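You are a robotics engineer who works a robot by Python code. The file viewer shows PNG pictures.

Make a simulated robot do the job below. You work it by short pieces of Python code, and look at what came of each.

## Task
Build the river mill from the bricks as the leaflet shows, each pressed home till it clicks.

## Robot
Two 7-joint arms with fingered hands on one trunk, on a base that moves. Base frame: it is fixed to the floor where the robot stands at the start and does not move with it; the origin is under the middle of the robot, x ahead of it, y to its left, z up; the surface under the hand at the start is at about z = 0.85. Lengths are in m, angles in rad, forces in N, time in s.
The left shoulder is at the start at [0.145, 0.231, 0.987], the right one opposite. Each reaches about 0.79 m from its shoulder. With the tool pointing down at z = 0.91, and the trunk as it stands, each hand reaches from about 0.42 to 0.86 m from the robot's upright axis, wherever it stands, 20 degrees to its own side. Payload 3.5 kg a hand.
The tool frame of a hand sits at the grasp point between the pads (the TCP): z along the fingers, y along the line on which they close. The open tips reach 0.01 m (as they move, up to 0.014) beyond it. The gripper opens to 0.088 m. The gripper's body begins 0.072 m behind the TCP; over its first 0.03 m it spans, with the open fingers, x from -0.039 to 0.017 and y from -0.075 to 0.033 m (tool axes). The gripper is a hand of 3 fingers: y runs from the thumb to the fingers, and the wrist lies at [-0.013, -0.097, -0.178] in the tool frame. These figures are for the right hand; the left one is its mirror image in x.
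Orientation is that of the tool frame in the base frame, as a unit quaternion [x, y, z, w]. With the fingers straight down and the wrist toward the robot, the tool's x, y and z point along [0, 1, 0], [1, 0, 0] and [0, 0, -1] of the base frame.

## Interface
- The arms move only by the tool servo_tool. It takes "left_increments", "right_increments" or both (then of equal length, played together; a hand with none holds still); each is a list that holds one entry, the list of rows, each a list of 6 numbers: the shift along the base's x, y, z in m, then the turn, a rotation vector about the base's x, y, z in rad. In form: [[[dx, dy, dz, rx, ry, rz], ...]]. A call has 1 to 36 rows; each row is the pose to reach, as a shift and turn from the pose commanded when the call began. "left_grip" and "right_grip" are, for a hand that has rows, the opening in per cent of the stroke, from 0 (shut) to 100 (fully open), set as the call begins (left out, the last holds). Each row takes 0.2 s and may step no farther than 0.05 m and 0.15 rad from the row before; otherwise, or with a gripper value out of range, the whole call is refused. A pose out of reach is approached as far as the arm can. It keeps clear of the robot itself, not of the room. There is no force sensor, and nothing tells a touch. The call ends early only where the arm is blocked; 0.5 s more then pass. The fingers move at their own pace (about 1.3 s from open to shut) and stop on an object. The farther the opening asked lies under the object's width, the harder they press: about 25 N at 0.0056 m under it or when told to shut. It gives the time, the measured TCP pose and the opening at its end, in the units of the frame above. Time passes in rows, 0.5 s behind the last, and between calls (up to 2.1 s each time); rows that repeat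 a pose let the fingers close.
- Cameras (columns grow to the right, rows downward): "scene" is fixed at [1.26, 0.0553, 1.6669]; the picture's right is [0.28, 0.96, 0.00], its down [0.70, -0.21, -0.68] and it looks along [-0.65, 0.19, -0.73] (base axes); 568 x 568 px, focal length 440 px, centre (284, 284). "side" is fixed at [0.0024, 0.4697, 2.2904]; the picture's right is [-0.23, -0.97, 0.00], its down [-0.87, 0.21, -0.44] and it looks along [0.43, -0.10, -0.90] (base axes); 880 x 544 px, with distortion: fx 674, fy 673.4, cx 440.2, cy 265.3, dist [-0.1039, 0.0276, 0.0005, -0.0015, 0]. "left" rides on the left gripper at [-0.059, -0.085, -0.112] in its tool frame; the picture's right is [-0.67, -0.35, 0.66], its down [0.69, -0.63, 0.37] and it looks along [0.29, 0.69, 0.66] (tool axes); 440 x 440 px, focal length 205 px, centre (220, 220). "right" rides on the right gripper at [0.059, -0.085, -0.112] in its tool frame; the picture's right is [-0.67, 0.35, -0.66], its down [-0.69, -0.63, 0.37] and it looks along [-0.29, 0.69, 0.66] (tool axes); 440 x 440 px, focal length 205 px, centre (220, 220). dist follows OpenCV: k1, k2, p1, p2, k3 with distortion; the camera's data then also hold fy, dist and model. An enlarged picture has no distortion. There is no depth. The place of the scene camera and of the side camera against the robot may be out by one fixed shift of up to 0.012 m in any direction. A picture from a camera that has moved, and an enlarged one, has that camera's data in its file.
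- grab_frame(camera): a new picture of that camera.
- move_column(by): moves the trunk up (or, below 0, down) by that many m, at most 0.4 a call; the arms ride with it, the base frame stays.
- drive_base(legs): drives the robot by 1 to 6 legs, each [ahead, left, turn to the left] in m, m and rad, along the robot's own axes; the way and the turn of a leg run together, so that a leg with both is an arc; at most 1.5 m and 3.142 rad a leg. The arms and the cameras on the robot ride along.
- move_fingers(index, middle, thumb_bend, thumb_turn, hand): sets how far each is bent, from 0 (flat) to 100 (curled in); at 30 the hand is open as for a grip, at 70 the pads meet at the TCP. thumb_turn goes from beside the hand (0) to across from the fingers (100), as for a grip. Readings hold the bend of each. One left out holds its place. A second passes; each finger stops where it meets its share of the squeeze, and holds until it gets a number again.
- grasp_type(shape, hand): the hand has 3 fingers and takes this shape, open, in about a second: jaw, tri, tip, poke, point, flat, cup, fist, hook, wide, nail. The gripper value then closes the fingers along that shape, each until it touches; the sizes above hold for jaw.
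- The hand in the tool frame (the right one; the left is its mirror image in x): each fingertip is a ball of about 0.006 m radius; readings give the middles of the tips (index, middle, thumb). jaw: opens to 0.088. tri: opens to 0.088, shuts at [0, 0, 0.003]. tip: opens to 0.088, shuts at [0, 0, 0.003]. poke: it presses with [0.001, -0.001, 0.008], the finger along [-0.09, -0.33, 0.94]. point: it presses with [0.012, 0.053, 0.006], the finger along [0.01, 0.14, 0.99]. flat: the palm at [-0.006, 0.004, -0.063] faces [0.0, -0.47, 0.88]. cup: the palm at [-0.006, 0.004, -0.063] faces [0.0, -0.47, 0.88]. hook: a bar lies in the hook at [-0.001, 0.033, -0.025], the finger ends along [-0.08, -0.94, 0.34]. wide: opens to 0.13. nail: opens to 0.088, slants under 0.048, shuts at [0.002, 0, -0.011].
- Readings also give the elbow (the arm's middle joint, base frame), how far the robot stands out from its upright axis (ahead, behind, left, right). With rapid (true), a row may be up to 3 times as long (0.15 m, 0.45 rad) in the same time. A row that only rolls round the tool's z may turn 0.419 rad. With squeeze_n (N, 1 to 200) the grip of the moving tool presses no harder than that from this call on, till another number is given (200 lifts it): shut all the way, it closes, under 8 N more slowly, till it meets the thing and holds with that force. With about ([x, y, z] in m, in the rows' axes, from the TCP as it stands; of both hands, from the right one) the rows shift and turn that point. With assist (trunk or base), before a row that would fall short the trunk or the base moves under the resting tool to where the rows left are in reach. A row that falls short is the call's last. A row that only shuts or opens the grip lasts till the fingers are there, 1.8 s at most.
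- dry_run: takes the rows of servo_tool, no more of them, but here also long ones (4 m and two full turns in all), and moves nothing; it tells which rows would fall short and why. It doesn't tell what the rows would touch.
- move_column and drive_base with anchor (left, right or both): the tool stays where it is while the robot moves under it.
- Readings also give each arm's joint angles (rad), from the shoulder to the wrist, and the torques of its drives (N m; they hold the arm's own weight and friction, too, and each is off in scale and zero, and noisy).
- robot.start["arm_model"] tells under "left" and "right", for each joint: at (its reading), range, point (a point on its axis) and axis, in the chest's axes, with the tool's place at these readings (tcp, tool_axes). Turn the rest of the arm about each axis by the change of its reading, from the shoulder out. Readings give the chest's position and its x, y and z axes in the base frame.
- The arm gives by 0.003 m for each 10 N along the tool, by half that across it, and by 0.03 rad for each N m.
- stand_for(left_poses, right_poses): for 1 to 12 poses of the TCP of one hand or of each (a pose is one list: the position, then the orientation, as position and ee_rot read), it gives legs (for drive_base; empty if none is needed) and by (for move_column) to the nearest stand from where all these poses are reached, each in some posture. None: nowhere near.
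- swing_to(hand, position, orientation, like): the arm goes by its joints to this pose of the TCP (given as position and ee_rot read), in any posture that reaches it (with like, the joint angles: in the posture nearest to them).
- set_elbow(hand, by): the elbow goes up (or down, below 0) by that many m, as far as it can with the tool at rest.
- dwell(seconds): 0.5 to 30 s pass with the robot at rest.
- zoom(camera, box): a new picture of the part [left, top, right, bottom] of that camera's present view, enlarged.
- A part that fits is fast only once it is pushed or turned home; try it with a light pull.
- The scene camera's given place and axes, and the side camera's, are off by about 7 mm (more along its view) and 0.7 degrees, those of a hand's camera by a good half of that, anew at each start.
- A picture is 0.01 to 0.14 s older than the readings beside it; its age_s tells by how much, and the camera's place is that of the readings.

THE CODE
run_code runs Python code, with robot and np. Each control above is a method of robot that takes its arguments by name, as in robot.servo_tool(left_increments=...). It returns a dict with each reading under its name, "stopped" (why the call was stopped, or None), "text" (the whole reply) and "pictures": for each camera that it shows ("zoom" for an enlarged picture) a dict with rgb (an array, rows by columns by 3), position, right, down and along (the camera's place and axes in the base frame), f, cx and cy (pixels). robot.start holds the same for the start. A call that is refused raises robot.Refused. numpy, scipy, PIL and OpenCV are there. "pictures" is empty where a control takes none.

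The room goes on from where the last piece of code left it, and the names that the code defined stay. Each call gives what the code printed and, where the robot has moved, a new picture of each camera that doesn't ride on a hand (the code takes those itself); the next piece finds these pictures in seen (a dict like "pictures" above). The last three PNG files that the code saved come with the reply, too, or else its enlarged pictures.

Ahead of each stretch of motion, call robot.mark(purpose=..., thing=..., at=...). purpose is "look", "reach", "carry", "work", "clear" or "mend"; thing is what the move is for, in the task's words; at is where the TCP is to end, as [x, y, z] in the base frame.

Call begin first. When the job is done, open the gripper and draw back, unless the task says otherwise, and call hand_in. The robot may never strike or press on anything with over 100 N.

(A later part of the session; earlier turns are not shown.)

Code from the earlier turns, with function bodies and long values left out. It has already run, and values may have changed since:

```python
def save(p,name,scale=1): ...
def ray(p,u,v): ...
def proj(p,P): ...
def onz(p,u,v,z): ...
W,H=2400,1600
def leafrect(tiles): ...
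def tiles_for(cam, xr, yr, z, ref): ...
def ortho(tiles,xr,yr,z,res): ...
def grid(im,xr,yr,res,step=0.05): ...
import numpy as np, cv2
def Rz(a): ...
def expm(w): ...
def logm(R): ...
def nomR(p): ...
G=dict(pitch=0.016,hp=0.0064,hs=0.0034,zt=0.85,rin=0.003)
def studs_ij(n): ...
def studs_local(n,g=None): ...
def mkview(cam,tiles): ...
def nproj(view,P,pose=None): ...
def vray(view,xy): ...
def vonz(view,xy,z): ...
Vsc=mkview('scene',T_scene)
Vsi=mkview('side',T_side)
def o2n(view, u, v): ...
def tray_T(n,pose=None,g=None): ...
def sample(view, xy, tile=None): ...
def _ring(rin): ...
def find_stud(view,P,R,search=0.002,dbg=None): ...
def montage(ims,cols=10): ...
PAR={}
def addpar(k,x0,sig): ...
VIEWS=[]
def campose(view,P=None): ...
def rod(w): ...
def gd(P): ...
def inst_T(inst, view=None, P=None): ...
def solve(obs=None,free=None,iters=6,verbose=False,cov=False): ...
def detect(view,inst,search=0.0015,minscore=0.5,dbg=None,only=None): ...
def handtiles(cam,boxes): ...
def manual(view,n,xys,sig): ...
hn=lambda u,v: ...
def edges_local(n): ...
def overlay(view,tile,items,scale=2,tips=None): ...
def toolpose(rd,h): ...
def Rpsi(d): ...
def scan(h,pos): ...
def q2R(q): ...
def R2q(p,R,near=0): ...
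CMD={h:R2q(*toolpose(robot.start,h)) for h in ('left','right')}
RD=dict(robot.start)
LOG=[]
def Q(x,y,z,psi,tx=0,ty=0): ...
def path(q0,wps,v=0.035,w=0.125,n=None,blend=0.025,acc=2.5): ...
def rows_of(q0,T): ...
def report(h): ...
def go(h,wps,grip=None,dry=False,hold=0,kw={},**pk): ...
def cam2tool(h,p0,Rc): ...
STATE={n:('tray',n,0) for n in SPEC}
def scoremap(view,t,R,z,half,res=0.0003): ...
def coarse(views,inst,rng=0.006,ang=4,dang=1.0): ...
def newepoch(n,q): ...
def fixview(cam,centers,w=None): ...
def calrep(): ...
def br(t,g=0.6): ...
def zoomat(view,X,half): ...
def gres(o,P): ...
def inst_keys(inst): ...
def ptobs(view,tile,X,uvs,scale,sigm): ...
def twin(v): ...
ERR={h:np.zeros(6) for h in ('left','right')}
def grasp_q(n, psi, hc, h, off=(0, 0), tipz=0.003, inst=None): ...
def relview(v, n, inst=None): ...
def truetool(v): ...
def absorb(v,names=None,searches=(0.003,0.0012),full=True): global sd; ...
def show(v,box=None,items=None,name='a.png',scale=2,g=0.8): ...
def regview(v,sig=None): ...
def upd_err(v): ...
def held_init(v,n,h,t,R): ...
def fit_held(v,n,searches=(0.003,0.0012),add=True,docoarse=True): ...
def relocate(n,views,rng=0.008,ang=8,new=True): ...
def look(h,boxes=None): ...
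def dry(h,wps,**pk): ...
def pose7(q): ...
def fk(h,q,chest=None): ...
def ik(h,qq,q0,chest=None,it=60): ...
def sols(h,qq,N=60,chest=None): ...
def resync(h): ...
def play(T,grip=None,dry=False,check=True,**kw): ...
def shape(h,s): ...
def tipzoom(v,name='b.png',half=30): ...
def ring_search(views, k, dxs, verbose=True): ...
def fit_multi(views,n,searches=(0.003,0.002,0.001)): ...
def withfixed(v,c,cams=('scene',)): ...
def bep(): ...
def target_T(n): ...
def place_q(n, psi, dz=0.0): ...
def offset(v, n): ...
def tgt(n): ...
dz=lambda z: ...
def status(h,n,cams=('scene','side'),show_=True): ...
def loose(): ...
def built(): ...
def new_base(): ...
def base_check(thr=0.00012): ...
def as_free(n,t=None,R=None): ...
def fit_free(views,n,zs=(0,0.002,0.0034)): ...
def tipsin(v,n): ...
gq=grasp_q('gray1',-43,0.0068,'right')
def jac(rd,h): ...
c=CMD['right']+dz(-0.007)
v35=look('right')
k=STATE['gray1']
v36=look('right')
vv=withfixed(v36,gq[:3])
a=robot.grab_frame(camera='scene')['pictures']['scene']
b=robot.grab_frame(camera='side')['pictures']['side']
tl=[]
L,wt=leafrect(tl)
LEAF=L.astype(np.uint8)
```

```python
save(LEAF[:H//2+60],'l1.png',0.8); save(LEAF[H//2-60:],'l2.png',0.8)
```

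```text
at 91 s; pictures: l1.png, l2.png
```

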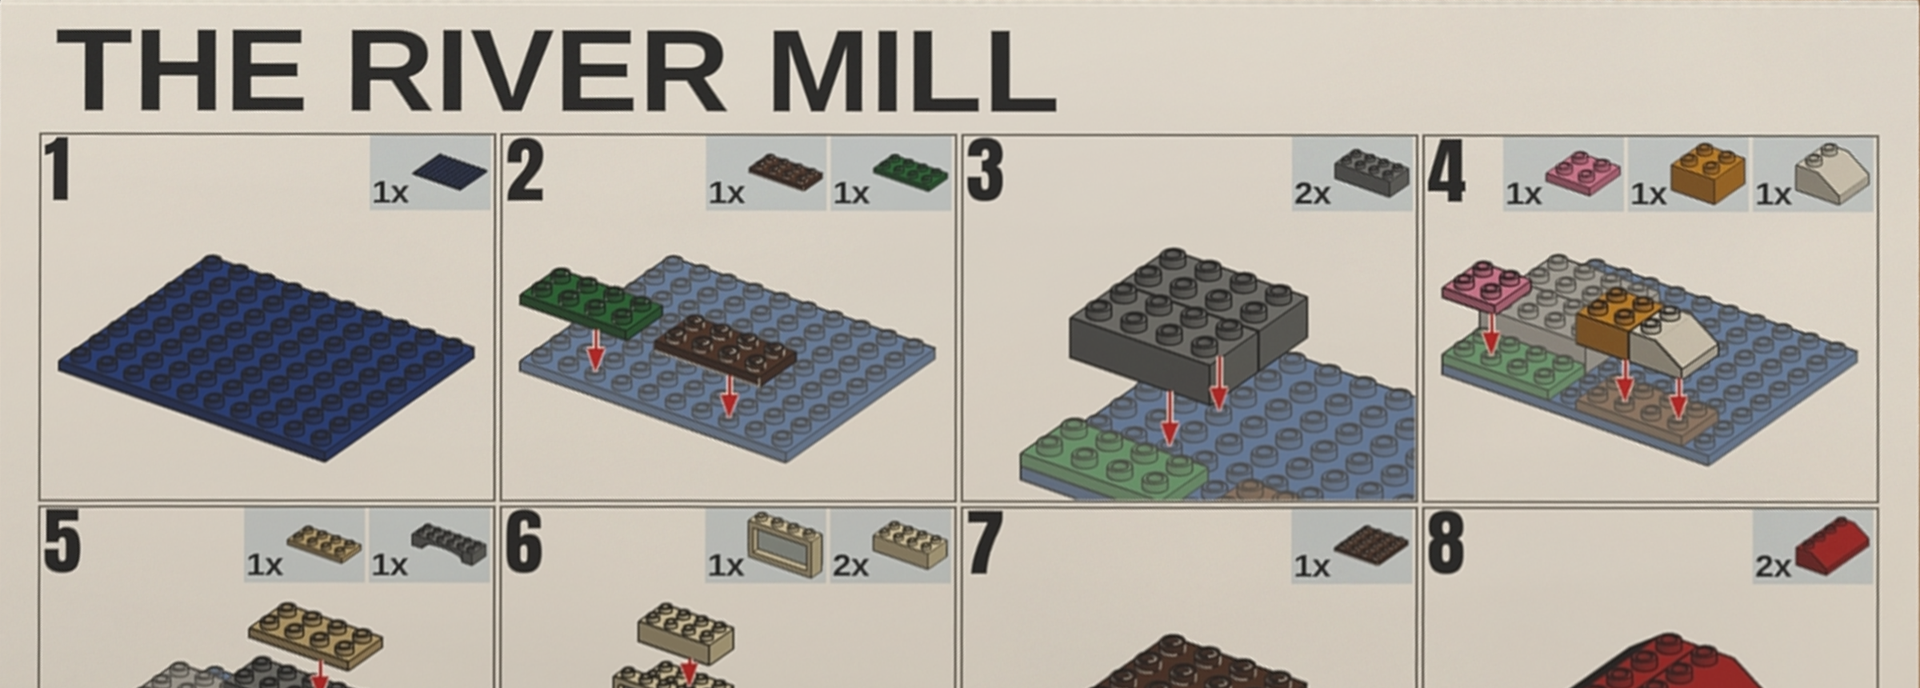

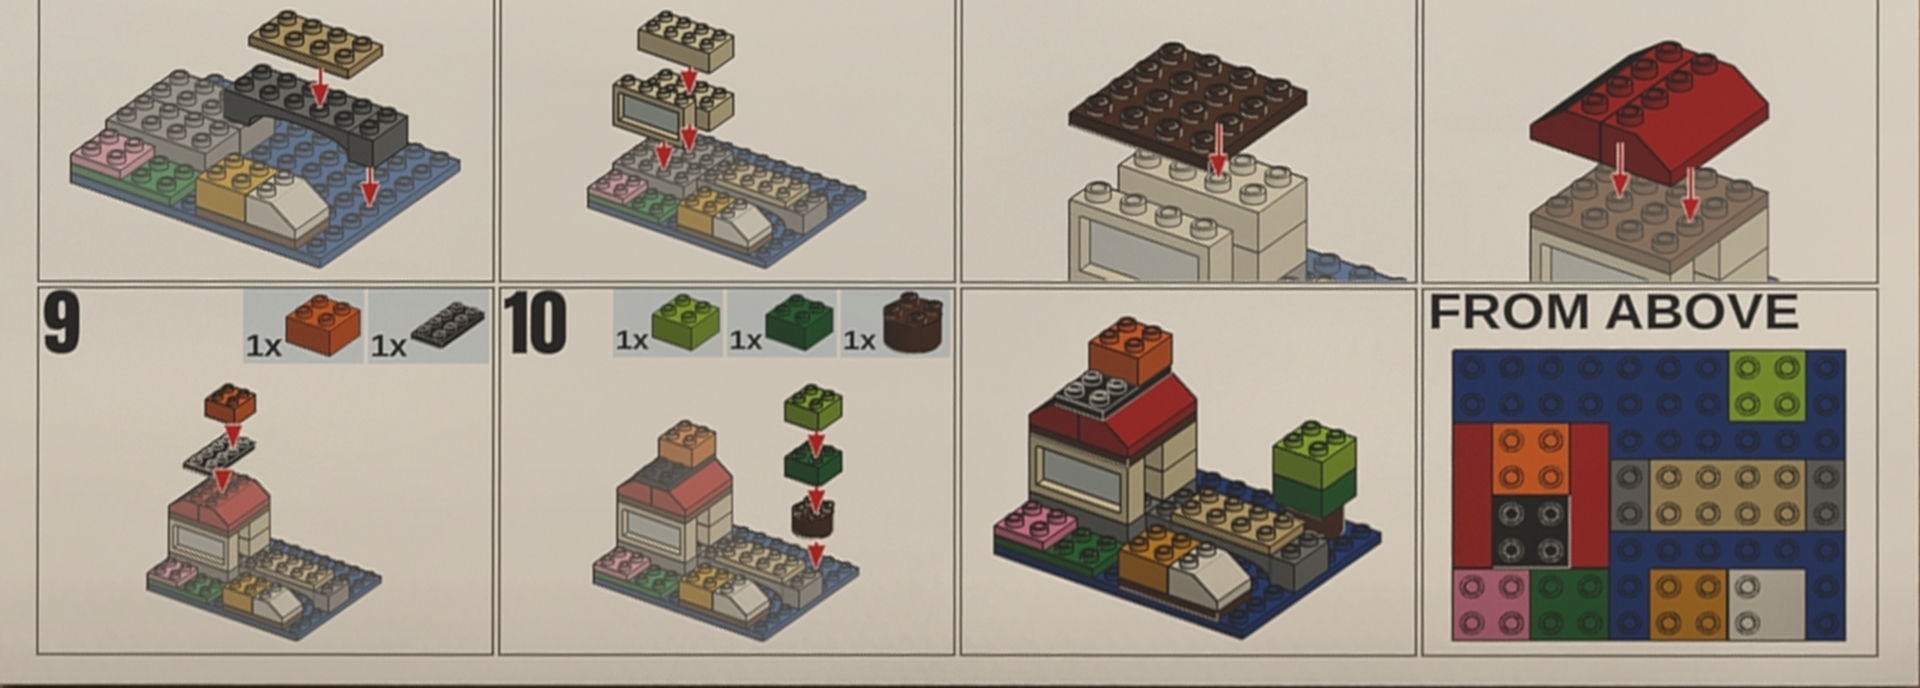

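```python
for i,(rd,cm) in enumerate(LOG):
    p=np.array(rd['right_position']); tp=np.array(rd['right_fingertips'])*1e3
    print(i,rd['t'],rd['right_shape'],'z cmd %.1f meas %.1f'%((cm['right'][2]-G['zt'])*1e3,(p[2]-G['zt'])*1e3),'gap',rd['right_finger_gap'],rd['right_bend'],tp.round(1).tolist())
print([(k,v['cam'],v.get('t')) for k,v in VIEWS.items() if v['cam']=='right'])
```

```text
0 3.7 jaw z cmd 57.2 meas 56.7 gap 0.0799 [34.0, 35.0, 33.0, 98.0] [[4.5, 44.4, 3.9], [-8.7, 44.9, 3.0], [0.0, -45.2, 3.1]]
1 5.3 jaw z cmd 13.9 meas 13.4 gap 0.0695 [38.0, 38.0, 38.0, 98.0] [[4.9, 42.0, 2.7], [-8.7, 42.6, 3.5], [-0.1, -42.5, 2.2]]
2 5.9 jaw z cmd 11.5 meas 12.2 gap 0.0695 [38.0, 38.0, 38.0, 98.0] [[4.9, 42.0, 2.7], [-8.7, 42.6, 3.5], [-0.1, -42.5, 2.2]]
3 7.0 jaw z cmd 11.5 meas 12.0 gap 0.0467 [50.0, 48.0, 49.0, 100.0] [[5.5, 27.0, 3.9], [-9.1, 29.7, 2.3], [-0.3, -30.1, 3.0]]
4 9.1 jaw z cmd 8.5 meas 10.6 gap 0.0704 [38.0, 38.0, 39.0, 98.0] [[4.4, 40.7, 3.8], [-9.0, 41.4, 2.7], [-0.5, -43.0, 1.8]]
5 10.2 jaw z cmd 8.5 meas 11.3 gap 0.0474 [50.0, 48.0, 50.0, 100.0] [[5.4, 27.7, 2.6], [-8.7, 31.1, 3.5], [0.2, -30.9, 2.8]]
6 11.9 jaw z cmd 34.5 meas 33.1 gap 0.0108 [67.0, 65.0, 64.0, 100.0] [[5.1, 9.3, 2.5], [-8.9, 11.9, 3.0], [-0.5, -12.0, 1.7]]
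7 15.0 jaw z cmd 9.3 meas 10.2 gap 0.072 [37.0, 37.0, 37.0, 98.0] [[5.1, 42.3, 2.4], [-9.2, 41.7, 2.5], [0.1, -42.6, 3.7]]
8 16.1 jaw z cmd 9.3 meas 12.3 gap 0.051 [47.0, 44.0, 47.0, 100.0] [[4.4, 30.3, 2.7], [-8.6, 34.0, 3.0], [-0.2, -30.1, 2.8]]
9 17.7 jaw z cmd 9.6 meas 10.6 gap 0.073 [37.0, 37.0, 37.0, 99.0] [[4.8, 43.2, 4.1], [-8.4, 41.7, 3.4], [-0.8, -43.0, 2.2]]
10 18.6 jaw z cmd 9.6 meas 10.5 gap 0.0626 [41.0, 41.0, 42.0, 99.0] [[5.5, 38.0, 4.5], [-9.2, 38.3, 3.5], [0.6, -38.5, 2.4]]
11 19.7 jaw z cmd 9.6 meas 11.9 gap 0.056 [43.0, 44.0, 46.0, 99.0] [[5.3, 35.6, 2.5], [-8.9, 35.5, 2.4], [-0.4, -33.0, 2.6]]
12 20.6 jaw z cmd 5.6 meas 9.8 gap 0.0571 [43.0, 44.0, 44.0, 99.0] [[5.0, 35.3, 3.7], [-8.9, 35.5, 2.4], [0.0, -35.0, 2.8]]
13 21.9 jaw z cmd 24.6 meas 24.7 gap 0.057 [44.0, 43.0, 45.0, 99.0] [[5.0, 35.3, 3.7], [-8.9, 34.7, 3.8], [-0.6, -35.7, 2.2]]
14 23.7 jaw z cmd 9.5 meas 8.6 gap 0.0695 [39.0, 38.0, 39.0, 98.0] [[5.2, 41.3, 3.2], [-8.6, 41.6, 2.6], [-0.1, -41.7, 1.2]]
15 24.6 jaw z cmd 9.5 meas 8.5 gap 0.0626 [41.0, 40.0, 42.0, 99.0] [[4.6, 37.9, 3.5], [-8.5, 38.5, 2.7], [0.3, -38.3, 1.8]]
16 25.8 jaw z cmd 24.5 meas 23.3 gap 0.0592 [43.0, 42.0, 44.0, 99.0] [[4.4, 36.2, 3.1], [-9.1, 36.7, 2.6], [0.0, -36.5, 1.2]]
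17 26.9 jaw z cmd 10.0 meas 9.0 gap 0.0684 [38.0, 39.0, 39.0, 98.0] [[5.7, 40.8, 2.9], [-9.2, 40.2, 2.9], [0.5, -42.6, 1.7]]
18 29.8 jaw z cmd 10.0 meas 9.2 gap 0.0615 [42.0, 41.0, 43.0, 99.0] [[4.7, 36.7, 3.0], [-9.1, 37.5, 2.5], [0.1, -38.3, 1.8]]
19 30.8 jaw z cmd 29.1 meas 15.5 gap 0.0614 [42.0, 41.0, 43.0, 99.0] [[4.7, 36.7, 3.0], [-8.9, 37.0, 4.0], [0.1, -38.3, 1.8]]
20 32.3 jaw z cmd 25.1 meas 25.2 gap 0.0614 [42.0, 41.0, 43.0, 99.0] [[4.7, 36.7, 3.0], [-8.9, 37.0, 4.0], [0.1, -38.3, 1.8]]
21 34.2 tip z cmd 10.6 meas 10.6 gap 0.0701 [37.0, 93.0, 38.0, 99.0] [[-0.8, 41.9, 3.1], [-7.6, -2.2, -40.2], [0.4, -43.2, 2.3]]
22 36.3 tip z cmd 10.6 meas 11.7 gap 0.0274 [58.0, 95.0, 57.0, 100.0] [[-0.3, 18.5, 3.6], [-7.4, -2.6, -41.5], [0.3, -20.3, 3.7]]
23 38.8 tip z cmd 10.6 meas 12.7 gap 0.0284 [57.0, 94.0, 57.0, 100.0] [[1.4, 19.9, 4.4], [-6.9, -3.0, -40.2], [-0.7, -21.5, 1.5]]
24 41.0 tip z cmd 25.1 meas 24.8 gap 0.047 [48.0, 93.0, 50.0, 100.0] [[-0.8, 29.8, 3.9], [-7.0, -2.9, -40.5], [-0.3, -30.4, 2.4]]
25 44.1 nail z cmd 25.1 meas 24.6 gap 0.0414 [59.0, 93.0, 38.0, 100.0] [[0.3, 27.5, -10.8], [-7.5, -2.5, -39.9], [-0.2, -27.8, -10.7]]
26 45.7 nail z cmd -3.4 meas -3.3 gap 0.0413 [59.0, 93.0, 38.0, 100.0] [[0.3, 27.5, -10.8], [-7.5, -2.5, -39.9], [-0.2, -27.8, -10.7]]
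27 46.9 nail z cmd -4.4 meas -3.8 gap 0.0266 [72.0, 93.0, 39.0, 100.0] [[2.6, 13.3, -10.3], [-7.5, -2.5, -39.9], [1.7, -27.6, -11.4]]
28 48.2 nail z cmd 19.6 meas 19.6 gap 0.0019 [76.0, 93.0, 50.0, 100.0] [[3.3, 3.1, -9.3], [-7.1, -2.7, -40.2], [1.1, -11.9, -12.5]]
29 50.3 nail z cmd -3.8 meas -3.2 gap 0.0414 [59.0, 93.0, 38.0, 100.0] [[0.2, 25.8, -10.2], [-7.1, -2.7, -40.2], [1.3, -26.7, -12.3]]
30 51.5 nail z cmd -5.8 meas -3.3 gap 0.0212 [72.0, 93.0, 50.0, 100.0] [[2.0, 15.1, -10.7], [-7.1, -2.7, -40.2], [0.3, -19.9, -10.7]]
31 52.8 nail z cmd 16.2 meas 15.2 gap 0.0001 [76.0, 93.0, 55.0, 100.0] [[3.0, 2.4, -11.6], [-7.1, -2.7, -40.2], [1.1, -4.6, -12.1]]
32 57.4 nail z cmd 16.6 meas 16.3 gap 0.0001 [79.0, 93.0, 93.0, 100.0] [[3.5, -2.0, -12.4], [-7.1, -2.7, -40.2], [1.2, 1.3, -14.6]]
33 58.5 nail z cmd 8.7 meas 8.5 gap 0.0001 [79.0, 93.0, 93.0, 100.0] [[3.5, -2.0, -12.4], [-7.1, -2.7, -40.2], [1.2, 1.3, -14.6]]
34 59.7 nail z cmd 2.5 meas 6.7 gap 0.0001 [80.0, 96.0, 95.0, 100.0] [[4.7, -5.3, -13.8], [-6.9, -3.9, -44.1], [-0.5, 4.9, -16.8]]
35 60.8 nail z cmd 6.5 meas 6.3 gap 0.0449 [56.0, 93.0, 38.0, 100.0] [[-1.5, 28.4, -9.8], [-8.1, -2.5, -39.7], [0.1, -28.9, -10.9]]
36 61.9 nail z cmd 19.6 meas 18.7 gap 0.0443 [56.0, 93.0, 38.0, 100.0] [[-1.5, 28.4, -9.8], [-8.1, -2.5, -39.7], [0.1, -28.9, -10.9]]
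37 65.4 nail z cmd 2.1 meas 7.8 gap 0.0081 [76.0, 95.0, 50.0, 100.0] [[3.1, 6.3, -14.0], [-6.9, -2.7, -43.3], [2.1, -6.3, -15.2]]
38 68.0 nail z cmd 56.7 meas 56.2 gap 0.0053 [74.0, 93.0, 50.0, 100.0] [[2.8, 8.3, -10.2], [-6.8, -3.4, -40.0], [2.2, -9.1, -12.0]]
39 80.0 jaw z cmd 14.8 meas 14.1 gap 0.0757 [36.0, 37.0, 35.0, 98.0] [[5.8, 43.1, 3.2], [-9.1, 43.2, 3.5], [0.6, -43.3, 3.4]]
40 81.5 jaw z cmd 14.8 meas 16.3 gap 0.0559 [48.0, 48.0, 42.0, 99.0] [[5.0, 30.2, 2.7], [-9.2, 30.5, 3.7], [-0.1, -39.2, 1.6]]
41 83.2 jaw z cmd 44.8 meas 44.3 gap 0.0445 [69.0, 47.0, 43.0, 99.0] [[4.8, 8.1, 3.0], [-9.4, 30.9, 3.0], [-0.1, -39.2, 1.6]]
42 87.3 jaw z cmd 11.1 meas 10.6 gap 0.0711 [37.0, 38.0, 39.0, 98.0] [[4.2, 42.1, 3.6], [-8.9, 41.3, 3.1], [-0.1, -42.8, 2.2]]
43 88.5 jaw z cmd 11.1 meas 11.9 gap 0.0571 [44.0, 44.0, 44.0, 99.0] [[4.8, 33.9, 3.6], [-8.8, 33.7, 3.5], [-0.3, -35.9, 2.0]]
44 89.5 jaw z cmd 18.1 meas 18.8 gap 0.0561 [45.0, 45.0, 44.0, 99.0] [[5.5, 32.8, 2.6], [-9.4, 33.3, 4.3], [-0.4, -35.5, 3.1]]
45 90.5 jaw z cmd 11.1 meas 13.0 gap 0.051 [46.0, 46.0, 48.0, 99.0] [[4.6, 32.2, 3.3], [-8.6, 32.4, 3.8], [0.7, -33.1, 2.1]]
46 91.4 jaw z cmd 20.1 meas 20.5 gap 0.0504 [47.0, 47.0, 48.0, 99.0] [[5.4, 31.6, 4.6], [-8.6, 32.4, 3.8], [0.8, -31.9, 3.8]]
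Traceback (most recent call last):
  File "code74", line 5, in <module>
    print([(k,v['cam'],v.get('t')) for k,v in VIEWS.items() if v['cam']=='right'])
                                              ^^^^^^^^^^^
AttributeError: 'list' object has no attribute 'items'
at 91 s; pictures: none, as the robot has not moved
```

```python
def crop(v,X,half=0.03,n=480,g=0.6):
    pose=campose(v); c=nproj(v,np.asarray(X,float),pose); d=(np.asarray(X)-pose[0])@pose[1][:,2]; s=np.linspace(-1,1,n)*half/d
    xy=np.stack(np.meshgrid(c[0]+s,c[1]+s),-1); acc=np.zeros((n,n,3)); wt=np.zeros((n,n))
    for t in v['tiles']:
        u=(t['cx']+t['f']*xy[...,0]-0.5).astype(np.float32); w_=(t['cy']+t['f']*xy[...,1]-0.5).astype(np.float32); h,w=t['rgb'].shape[:2]
        ww=np.clip(np.minimum(np.minimum(u,w-1-u),np.minimum(w_,h-1-w_)),0,20); acc+=cv2.remap(t['rgb'].astype(np.float32),u,w_,cv2.INTER_CUBIC)*ww[...,None]; wt+=ww
    return (255*(np.clip(acc/np.maximum(wt,1e-6)[...,None],0,255)/255)**g).astype(np.uint8)
ims=[]
for i in (39,40,43,45,48,54):
    v=VIEWS[i]; tp,tR=truetool(v); ims.append(crop(v,tp+tR@[0,0,-0.008],0.04,600))
save(np.vstack([np.hstack(ims[:3]),np.hstack(ims[3:])]),'c1.png')
```

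```text
at 91 s; pictures: c1.png
```

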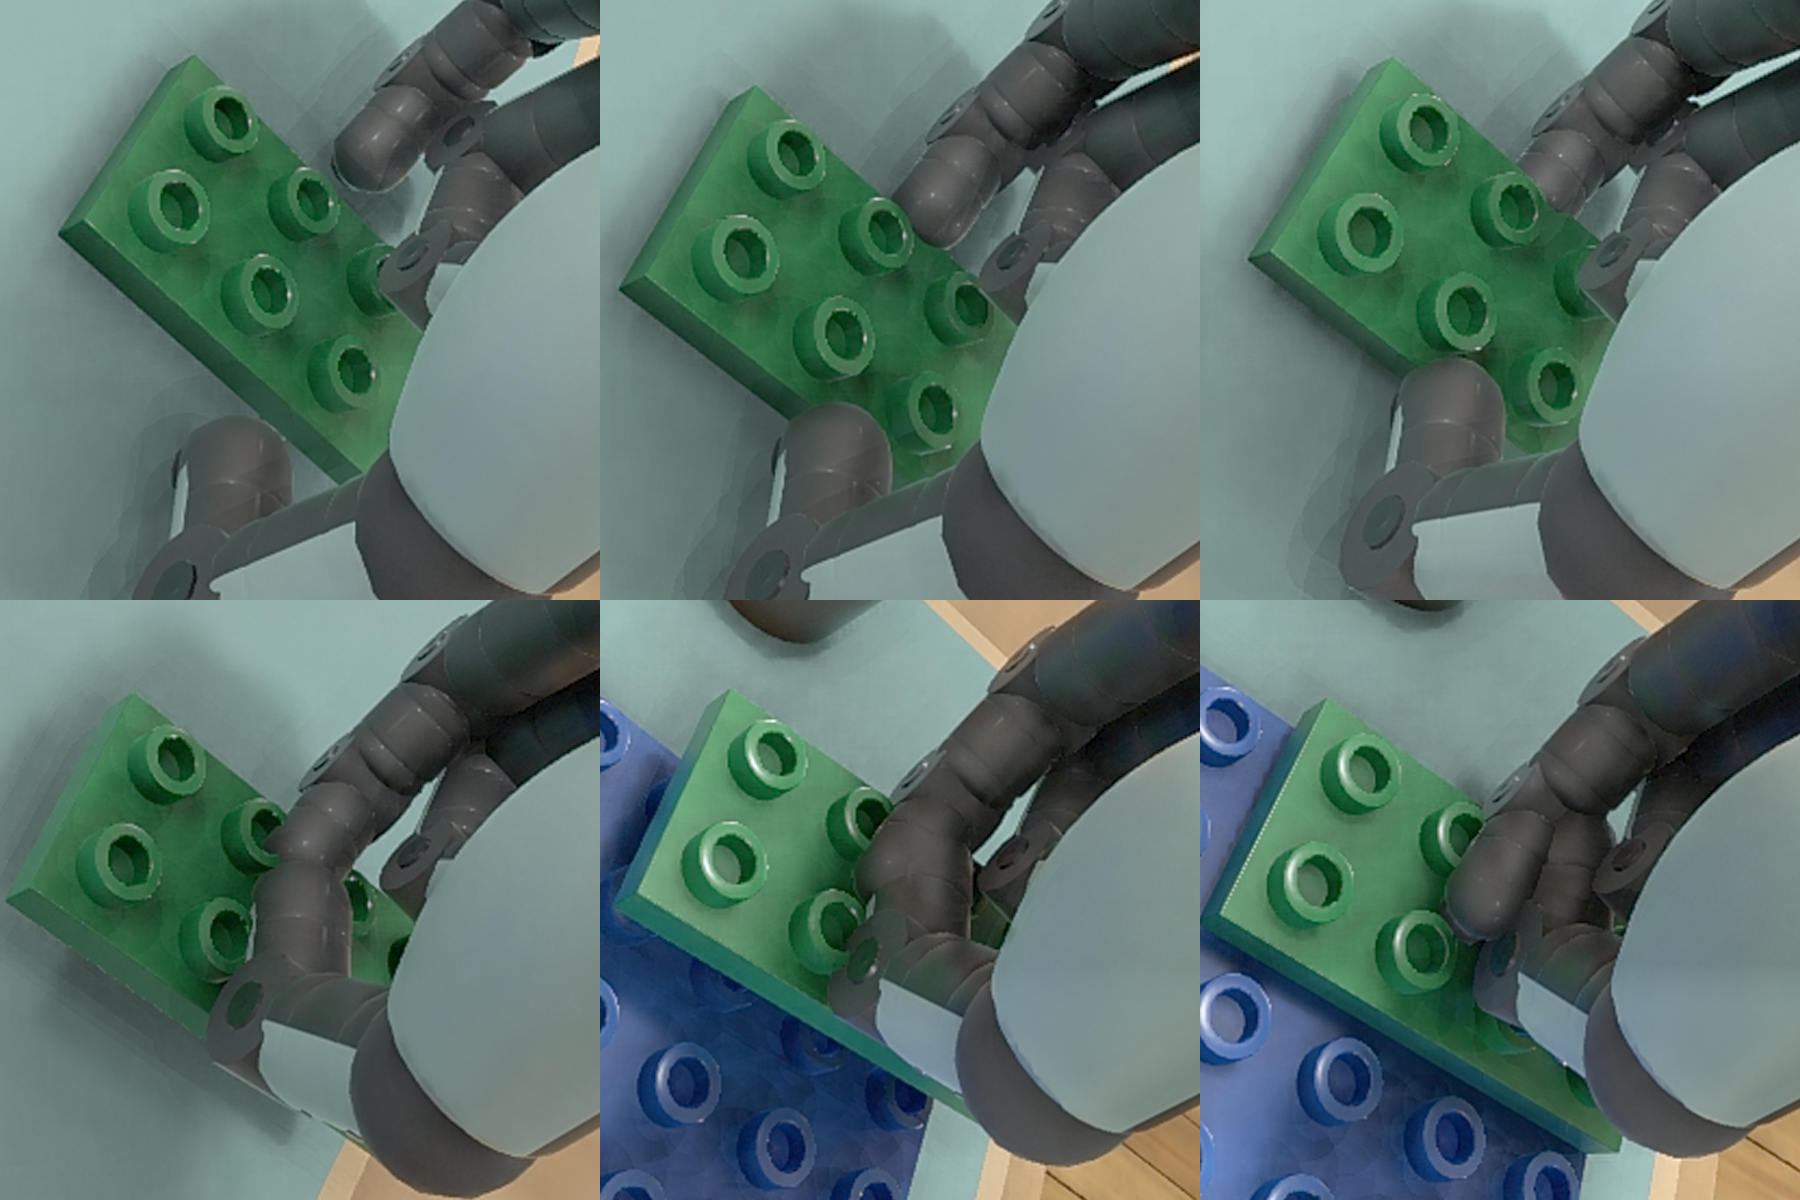

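```python
for k in PAR:
    if k[0] in('hand','free') or (k[0]=='tray' and k[1] in('gplate','gray1')): print(k,(PAR[k][:3]*1e3).round(1),np.degrees(PAR[k][3:]).round(1))
for i,k in ((45,None),(48,None),(51,None)):
    v=VIEWS[i]
    for k in [k for k in PAR if k[0]=='hand' and k[1]=='gplate']:
        t,R=relview(v,'gplate',k); print(i,k,((v['tips']-t)@R*1e3).round(1).tolist())
import re
print([ (k,len(str(v))) for k,v in robot.start['arm_model']['left'].items()] if isinstance(robot.start['arm_model']['left'],dict) else '')
print([m for m in dir(robot) if not m.startswith('_')])
```

```text
('tray', 'gplate', 0) [ 715.1  -85.5 -417.8] []
('tray', 'gray1', 0) [ 691.8   12.4 -753.1] []
('tray', 'gplate', 1) [ 711.1 -115.4 -551.1] []
('hand', 'gplate', 2) [-0.3 -2.4 11.4] [ 0.2 -0.  -0.2]
('tray', 'gplate', 3) [ 707.  -111.7 -551.5] []
('hand', 'gplate', 4) [ 0.3 -1.  11.1] [-0.1 -0.2  0.3]
('tray', 'gplate', 5) [ 720.9 -115.2 -388.9] []
('hand', 'gplate', 6) [-0.9  0.2 11.3] [ 0.   0.1 -0. ]
('tray', 'gplate', 7) [ 720.5 -115.1 -387. ] []
('hand', 'gplate', 8) [ 0.  -0.   8.7] [ 0.1 -0.1  0.1]
('tray', 'gplate', 9) [ 720.7 -115.1 -386.9] []
('hand', 'gplate', 10) [-0.5 -0.1  8.5] [ 0.1 -0.2  0.1]
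('tray', 'gplate', 11) [ 731.2 -118.6 -294.5] []
('tray', 'gplate', 12) [ 731.2 -120.6 -557.8] []
('tray', 'gplate', 13) [  724.   -126.9 -1348.5] []
('tray', 'gplate', 14) [  724.   -127.4 -1376.8] []
('hand', 'gplate', 15) [ 1.6 -7.  -5.5] [ 0.1  0.  -3.3]
('tray', 'gplate', 16) [  713.3  -128.3 -1256.3] []
('hand', 'gplate', 17) [ 1.8 -6.  -3.1] [-5.6 -1.6 -8.7]
('free', 'gplate', 18) [ 533.4 -113.6  865.4] [-2.2 -1.  11.1]
('free', 'gplate', 19) [ 533.4 -113.5  864.2] [-0.2  0.2 11. ]
('tray', 'gray1', 1) [ 691.8   12.4 -753. ] []
('free', 'gplate', 20) [ 533.5 -113.5  864.2] [-0.1 -0.  11. ]
('hand', 'gray1', 2) [-3.7  1.2 18.9] [-0.1 -0.   6.6]
('tray', 'gray1', 3) [ 686.6   15.9 -701.2] []
('hand', 'gray1', 4) [-2.4 -0.4 12.5] [ 0.5 -0.2  1.4]
45 ('hand', 'gplate', 2) [[4.7, 3.2, 23.0], [-0.5, -6.9, 51.5], [-2.3, 1.3, 23.5]]
45 ('hand', 'gplate', 4) [[3.4, 2.6, 22.7], [-1.6, -7.7, 51.2], [-3.6, 0.7, 23.2]]
45 ('hand', 'gplate', 6) [[2.3, 3.9, 22.9], [-2.8, -6.1, 51.5], [-4.7, 2.0, 23.4]]
45 ('hand', 'gplate', 8) [[2.5, 3.0, 20.3], [-2.7, -7.1, 48.9], [-4.6, 1.1, 20.8]]
45 ('hand', 'gplate', 10) [[2.3, 3.5, 20.1], [-3.0, -6.6, 48.7], [-4.7, 1.6, 20.5]]
45 ('hand', 'gplate', 15) [[-0.9, 9.5, 6.1], [8.9, 3.7, 34.7], [0.6, 2.4, 6.6]]
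45 ('hand', 'gplate', 17) [[0.5, 9.2, 7.6], [10.8, 5.3, 36.3], [1.3, 2.1, 8.8]]
48 ('hand', 'gplate', 2) [[0.3, 3.7, 23.8], [-0.5, -6.9, 51.5], [3.6, 1.4, 26.0]]
48 ('hand', 'gplate', 4) [[-1.0, 3.1, 23.5], [-1.6, -7.7, 51.2], [2.3, 0.8, 25.7]]
48 ('hand', 'gplate', 6) [[-2.1, 4.4, 23.7], [-2.8, -6.1, 51.5], [1.2, 2.1, 25.9]]
48 ('hand', 'gplate', 8) [[-1.9, 3.5, 21.1], [-2.7, -7.1, 48.9], [1.3, 1.2, 23.3]]
48 ('hand', 'gplate', 10) [[-2.1, 4.0, 20.9], [-3.0, -6.6, 48.7], [1.2, 1.7, 23.1]]
48 ('hand', 'gplate', 15) [[-1.7, 5.1, 6.9], [8.9, 3.7, 34.7], [0.8, 8.3, 9.1]]
48 ('hand', 'gplate', 17) [[-0.7, 5.0, 8.9], [10.8, 5.3, 36.3], [2.2, 8.1, 10.7]]
51 ('hand', 'gplate', 2) [[0.3, 3.7, 23.8], [-0.5, -6.9, 51.5], [3.6, 1.4, 26.0]]
51 ('hand', 'gplate', 4) [[-1.0, 3.1, 23.5], [-1.6, -7.7, 51.2], [2.3, 0.8, 25.7]]
51 ('hand', 'gplate', 6) [[-2.1, 4.4, 23.7], [-2.8, -6.1, 51.5], [1.2, 2.1, 25.9]]
51 ('hand', 'gplate', 8) [[-1.9, 3.5, 21.1], [-2.7, -7.1, 48.9], [1.3, 1.2, 23.3]]
51 ('hand', 'gplate', 10) [[-2.1, 4.0, 20.9], [-3.0, -6.6, 48.7], [1.2, 1.7, 23.1]]
51 ('hand', 'gplate', 15) [[-1.7, 5.1, 6.9], [8.9, 3.7, 34.7], [0.8, 8.3, 9.1]]
51 ('hand', 'gplate', 17) [[-0.7, 5.0, 8.9], [10.8, 5.3, 36.3], [2.2, 8.1, 10.7]]
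[('at', 65), ('range', 146), ('point', 181), ('axis', 192), ('slides', 49), ('tcp', 24), ('tool_axes', 80)]
['Refused', 'start']
at 91 s; pictures: none, as the robot has not moved
```

```python
ims=[]
for i in (72,78,84):
    v=VIEWS[i]; tp,tR=truetool(v); ims.append(crop(v,tp+tR@[0,0,0.0],0.05,600,0.5))
tp,tR=truetool(VIEWS[84])
z1=zoomat(Vsc,tp+[0,0,0.01],30); z2=zoomat(Vsi,tp,40)
a=cv2.resize(br(z1,0.5)['rgb'],(900,900),interpolation=cv2.INTER_CUBIC); 
z3=zoomat(Vsc,CMD['left'][:3]+[0,0,0.02],30); b=cv2.resize(br(z3,0.5)['rgb'],(900,900),interpolation=cv2.INTER_CUBIC)
save(np.vstack([np.hstack(ims),np.hstack([a,b])]),'c2.png')
```

```text
at 91 s; pictures: c2.png
```

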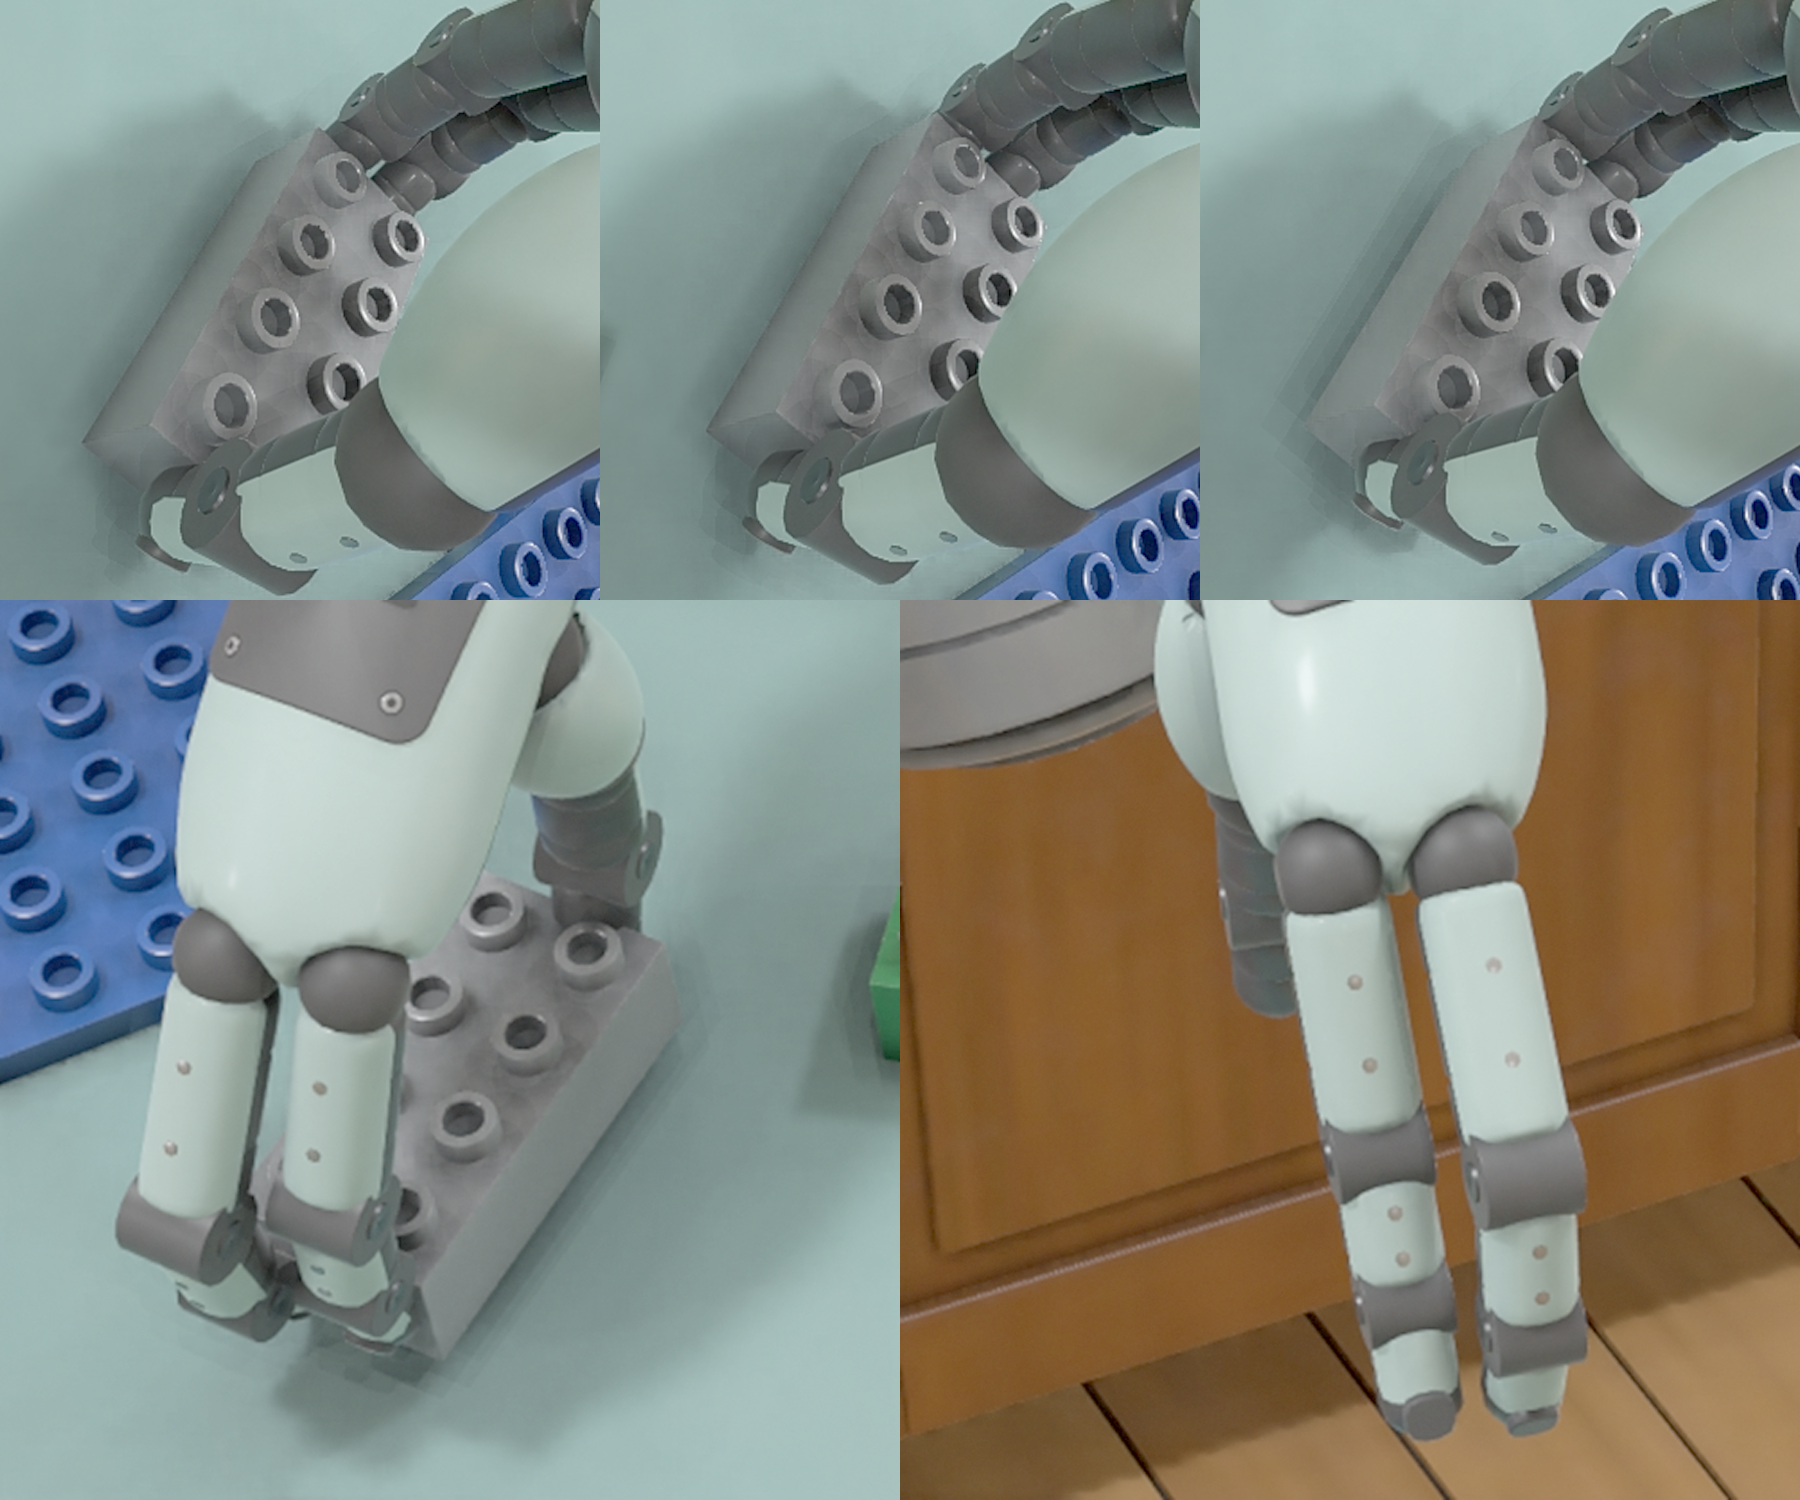

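```python
def nail_q(n,psi,z,h,off=(0,0)):
    t,R=inst_T(STATE[n]); yaw=np.degrees(np.arctan2(R[1,0],R[0,0])); ps=yaw+90*np.round((psi-yaw)/90)
    p=t+R@[off[0],off[1],z]+Rpsi(ps)@[-0.0007 if h=='right' else 0.0007,0,0]
    return Q(*p,ps)
V=fixview('scene',[inst_T(STATE['bplate'])[0]]); o=detect(V,STATE['bplate'],0.003); print(len(o['idx']),np.abs(gres(o,PAR)).max().round(1))
q=nail_q('bplate',-20,0.014,'left'); print(q.round(4),dry('left',[q]))
robot.mark(purpose='reach',thing='brown 2x4 plate',at=[float(x) for x in nail_q('bplate',-20,-0.006,'left')[:3]])
shape('left','nail')
go('left',[q+dz(0.05),q],grip=46)
v=look('left'); absorb(v,[m for m in STATE if STATE[m][0]!='hand']); print('err',(upd_err(v)*1e3).round(1)); tipsin(v,'bplate')
show(v,name='a.png');
```

```text
8 1.0
[ 0.6487  0.3184  0.8718  0.      0.     -0.3621] ok
left t 92.3 pos [0.5172 0.2297 1.0866] psi 0.2 err mm [-1.3  1.6  0.7] mrad [0. 0. 0.] gap 0.086 tips [[0.1, 48.6, 2.0], [9.0, -2.7, -36.1], [0.5, -49.7, 1.3]]
left t 95.5 pos [0.6466 0.3185 0.8735] psi -20.9 err mm [-2.1  0.1  1.7] mrad [-2. -4. -2.] gap 0.0419 tips [[-0.8, 25.8, -10.4], [8.8, -2.7, -39.3], [0.0, -26.6, -12.5]]
[('bplate', 8, 0.4), ('arch', 12, 0.2), ('tan', 8, 0.3), ('cream1', 8, 0.2), ('orange', 4, 0.3), ('green', 2, 0.8)] dv [ 0.6  0.  -0.1  0.4  1.2  1.7]
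after full: dv [ 0.4 -0.  -0.   0.4  0.8  1.3]
err [-2.5 -1.2  1.9 -0.8 -5.5 -0.4]
tips in part frame [[2.1, 23.7, 26.5], [-7.5, -5.0, 55.3], [1.2, -28.7, 28.3]] part z over mat 0.0
at 96 s; pictures: scene, side, a.png
```

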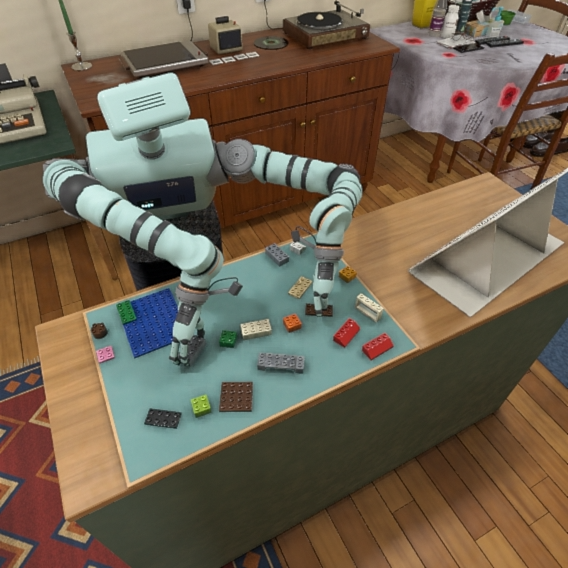

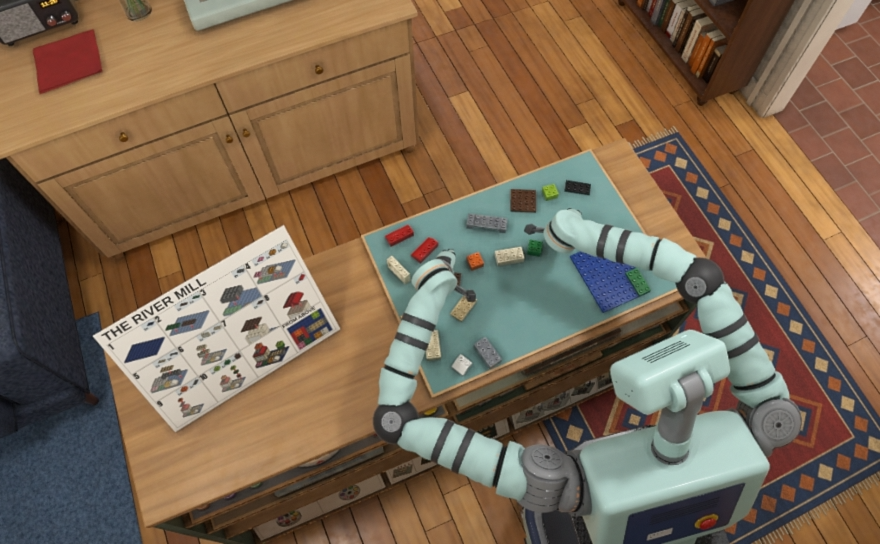

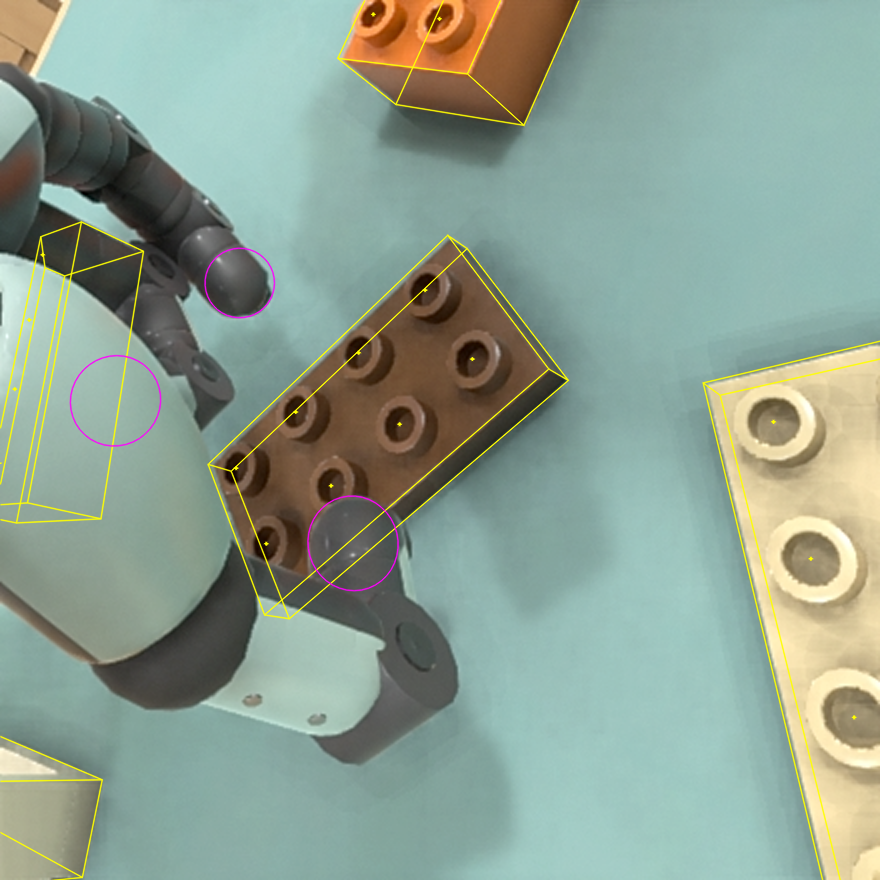

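```python
vr=look('right'); absorb(vr,[m for m in STATE if STATE[m][0]!='hand'],full=False); print(PAR[STATE['gray1']][:3]*1e3); fit_multi(withfixed(vr,truetool(vr)[0]),'gray1')
q=nail_q('bplate',-20,-0.0065,'left')-ERR['left']
go('left',[q+dz(0.006),q],v=0.008)
v=look('left'); absorb(v,[m for m in STATE if STATE[m][0]!='hand'],full=False); tipsin(v,'bplate'); print('err',((R2q(*truetool(v),near=CMD['left'][5])-CMD['left'])*1e3).round(1))
save(crop(v,truetool(v)[0]+[0,0,0.008],0.04,700),'a.png')
```

```text
[('base', 34, 0.3), ('big', 16, 0.2), ('black', 6, 0.7), ('lime', 4, 0.3), ('green', 2, 0.4)] dv [ 0.4  1.3  1.7 -0.2  0.4 -1.3]
[-2.40934451 -0.36916575 12.48980641]
gray1 in hand [('right', 6, 0.8), ('scene', 5, 1.0)] t [-2.37 -0.3  12.37] rot deg [ 0.48 -0.05  1.33] sd [0.12 0.06 0.05] [0.14 0.28 0.09]
left t 97.2 pos [0.6492 0.3173 0.8529] psi -20.8 err mm [-2.1 -2.2  3.6] mrad [-3. -2. -1.] gap 0.039 tips [[-0.4, 24.5, -11.3], [7.3, -2.2, -41.2], [0.3, -24.8, -12.0]]
[('bplate', 5, 0.7), ('arch', 9, 0.3), ('tan', 8, 0.1), ('cream1', 8, 0.3), ('orange', 4, 0.3)] dv [-1.5 -0.5  0.9  0.8  1.5  0. ]
tips in part frame [[1.3, 24.9, 6.4], [-6.5, -1.8, 36.3], [0.6, -24.4, 7.1]] part z over mat 0.0
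err [-2.8 -2.8  3.5 -1.4 -3.6  0.5]
at 97 s; pictures: scene, side, a.png
```

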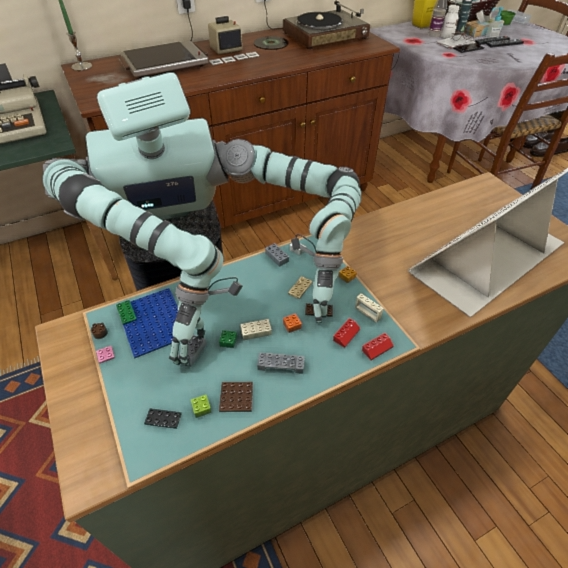

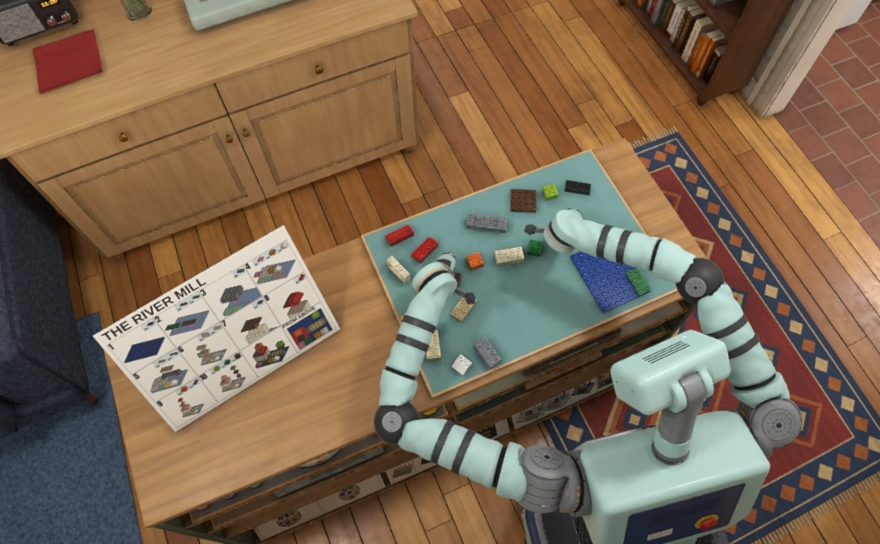

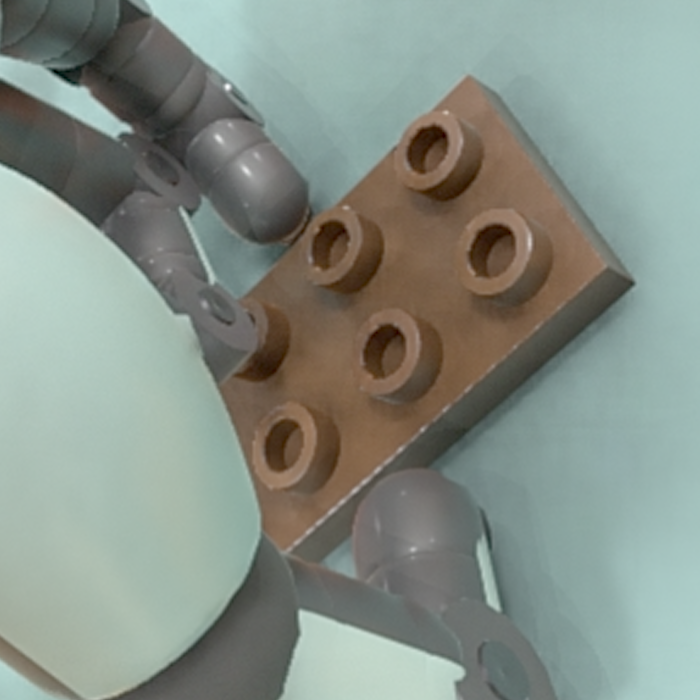

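```python
c=CMD['left'].copy()
go('left',[c+dz(-0.0015)],grip=21,n=2,hold=2,kw=dict(squeeze_n=200))
v=look('left'); absorb(v,[m for m in STATE if STATE[m][0]!='hand' and m!='bplate'],full=False); print('err',((R2q(*truetool(v),near=CMD['left'][5])-CMD['left'])*1e3).round(1))
t,R=relview(v,'bplate'); k=held_init(v,'bplate','left',t,R)
vv=withfixed(v,truetool(v)[0])
ring_search(vv,k,[np.array([0,0,z,rx,0,0]) for z in (0,-0.002,-0.004) for rx in (-0.1,0,0.1)]); fit_multi(vv,'bplate'); tipsin(v,'bplate')
save(np.hstack([crop(v,truetool(v)[0]+[0,0,0.008],0.04,700),crop(vv[1],truetool(v)[0]+[0,0,0.008],0.05,700)]),'a.png')
```

```text
left t 98.7 pos [0.6489 0.3177 0.8526] psi -20.8 err mm [-2.4 -1.8  4.8] mrad [-4. -8. -1.] gap 0.0122 tips [[-3.0, 9.3, -14.0], [6.5, -2.0, -48.3], [-0.8, -12.0, -12.6]]
[('arch', 6, 0.2), ('tan', 8, 0.3), ('cream1', 8, 0.3), ('orange', 4, 0.2)] dv [-0.1 -0.2 -0.2  0.7  0.7  1.3]
err [-3.3 -2.4  4.7 -2.9 -6.  -1.1]
search [0.3113 0.0036 0.0048 0.    ] [ 0.     0.    -0.004  0.     0.     0.   ]
bplate in hand [('left', 5, 0.7), ('scene', 4, 1.3)] t [-1.53  9.58 -5.26] rot deg [-0.2   0.06  1.84] sd [0.04 0.08 0.05] [0.3  0.15 0.11]
tips in part frame [[1.5, -0.2, 8.7], [-7.8, -11.7, 43.0], [-0.1, -21.6, 7.4]] part z over mat 0.1
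at 99 s; pictures: scene, side, a.png
```

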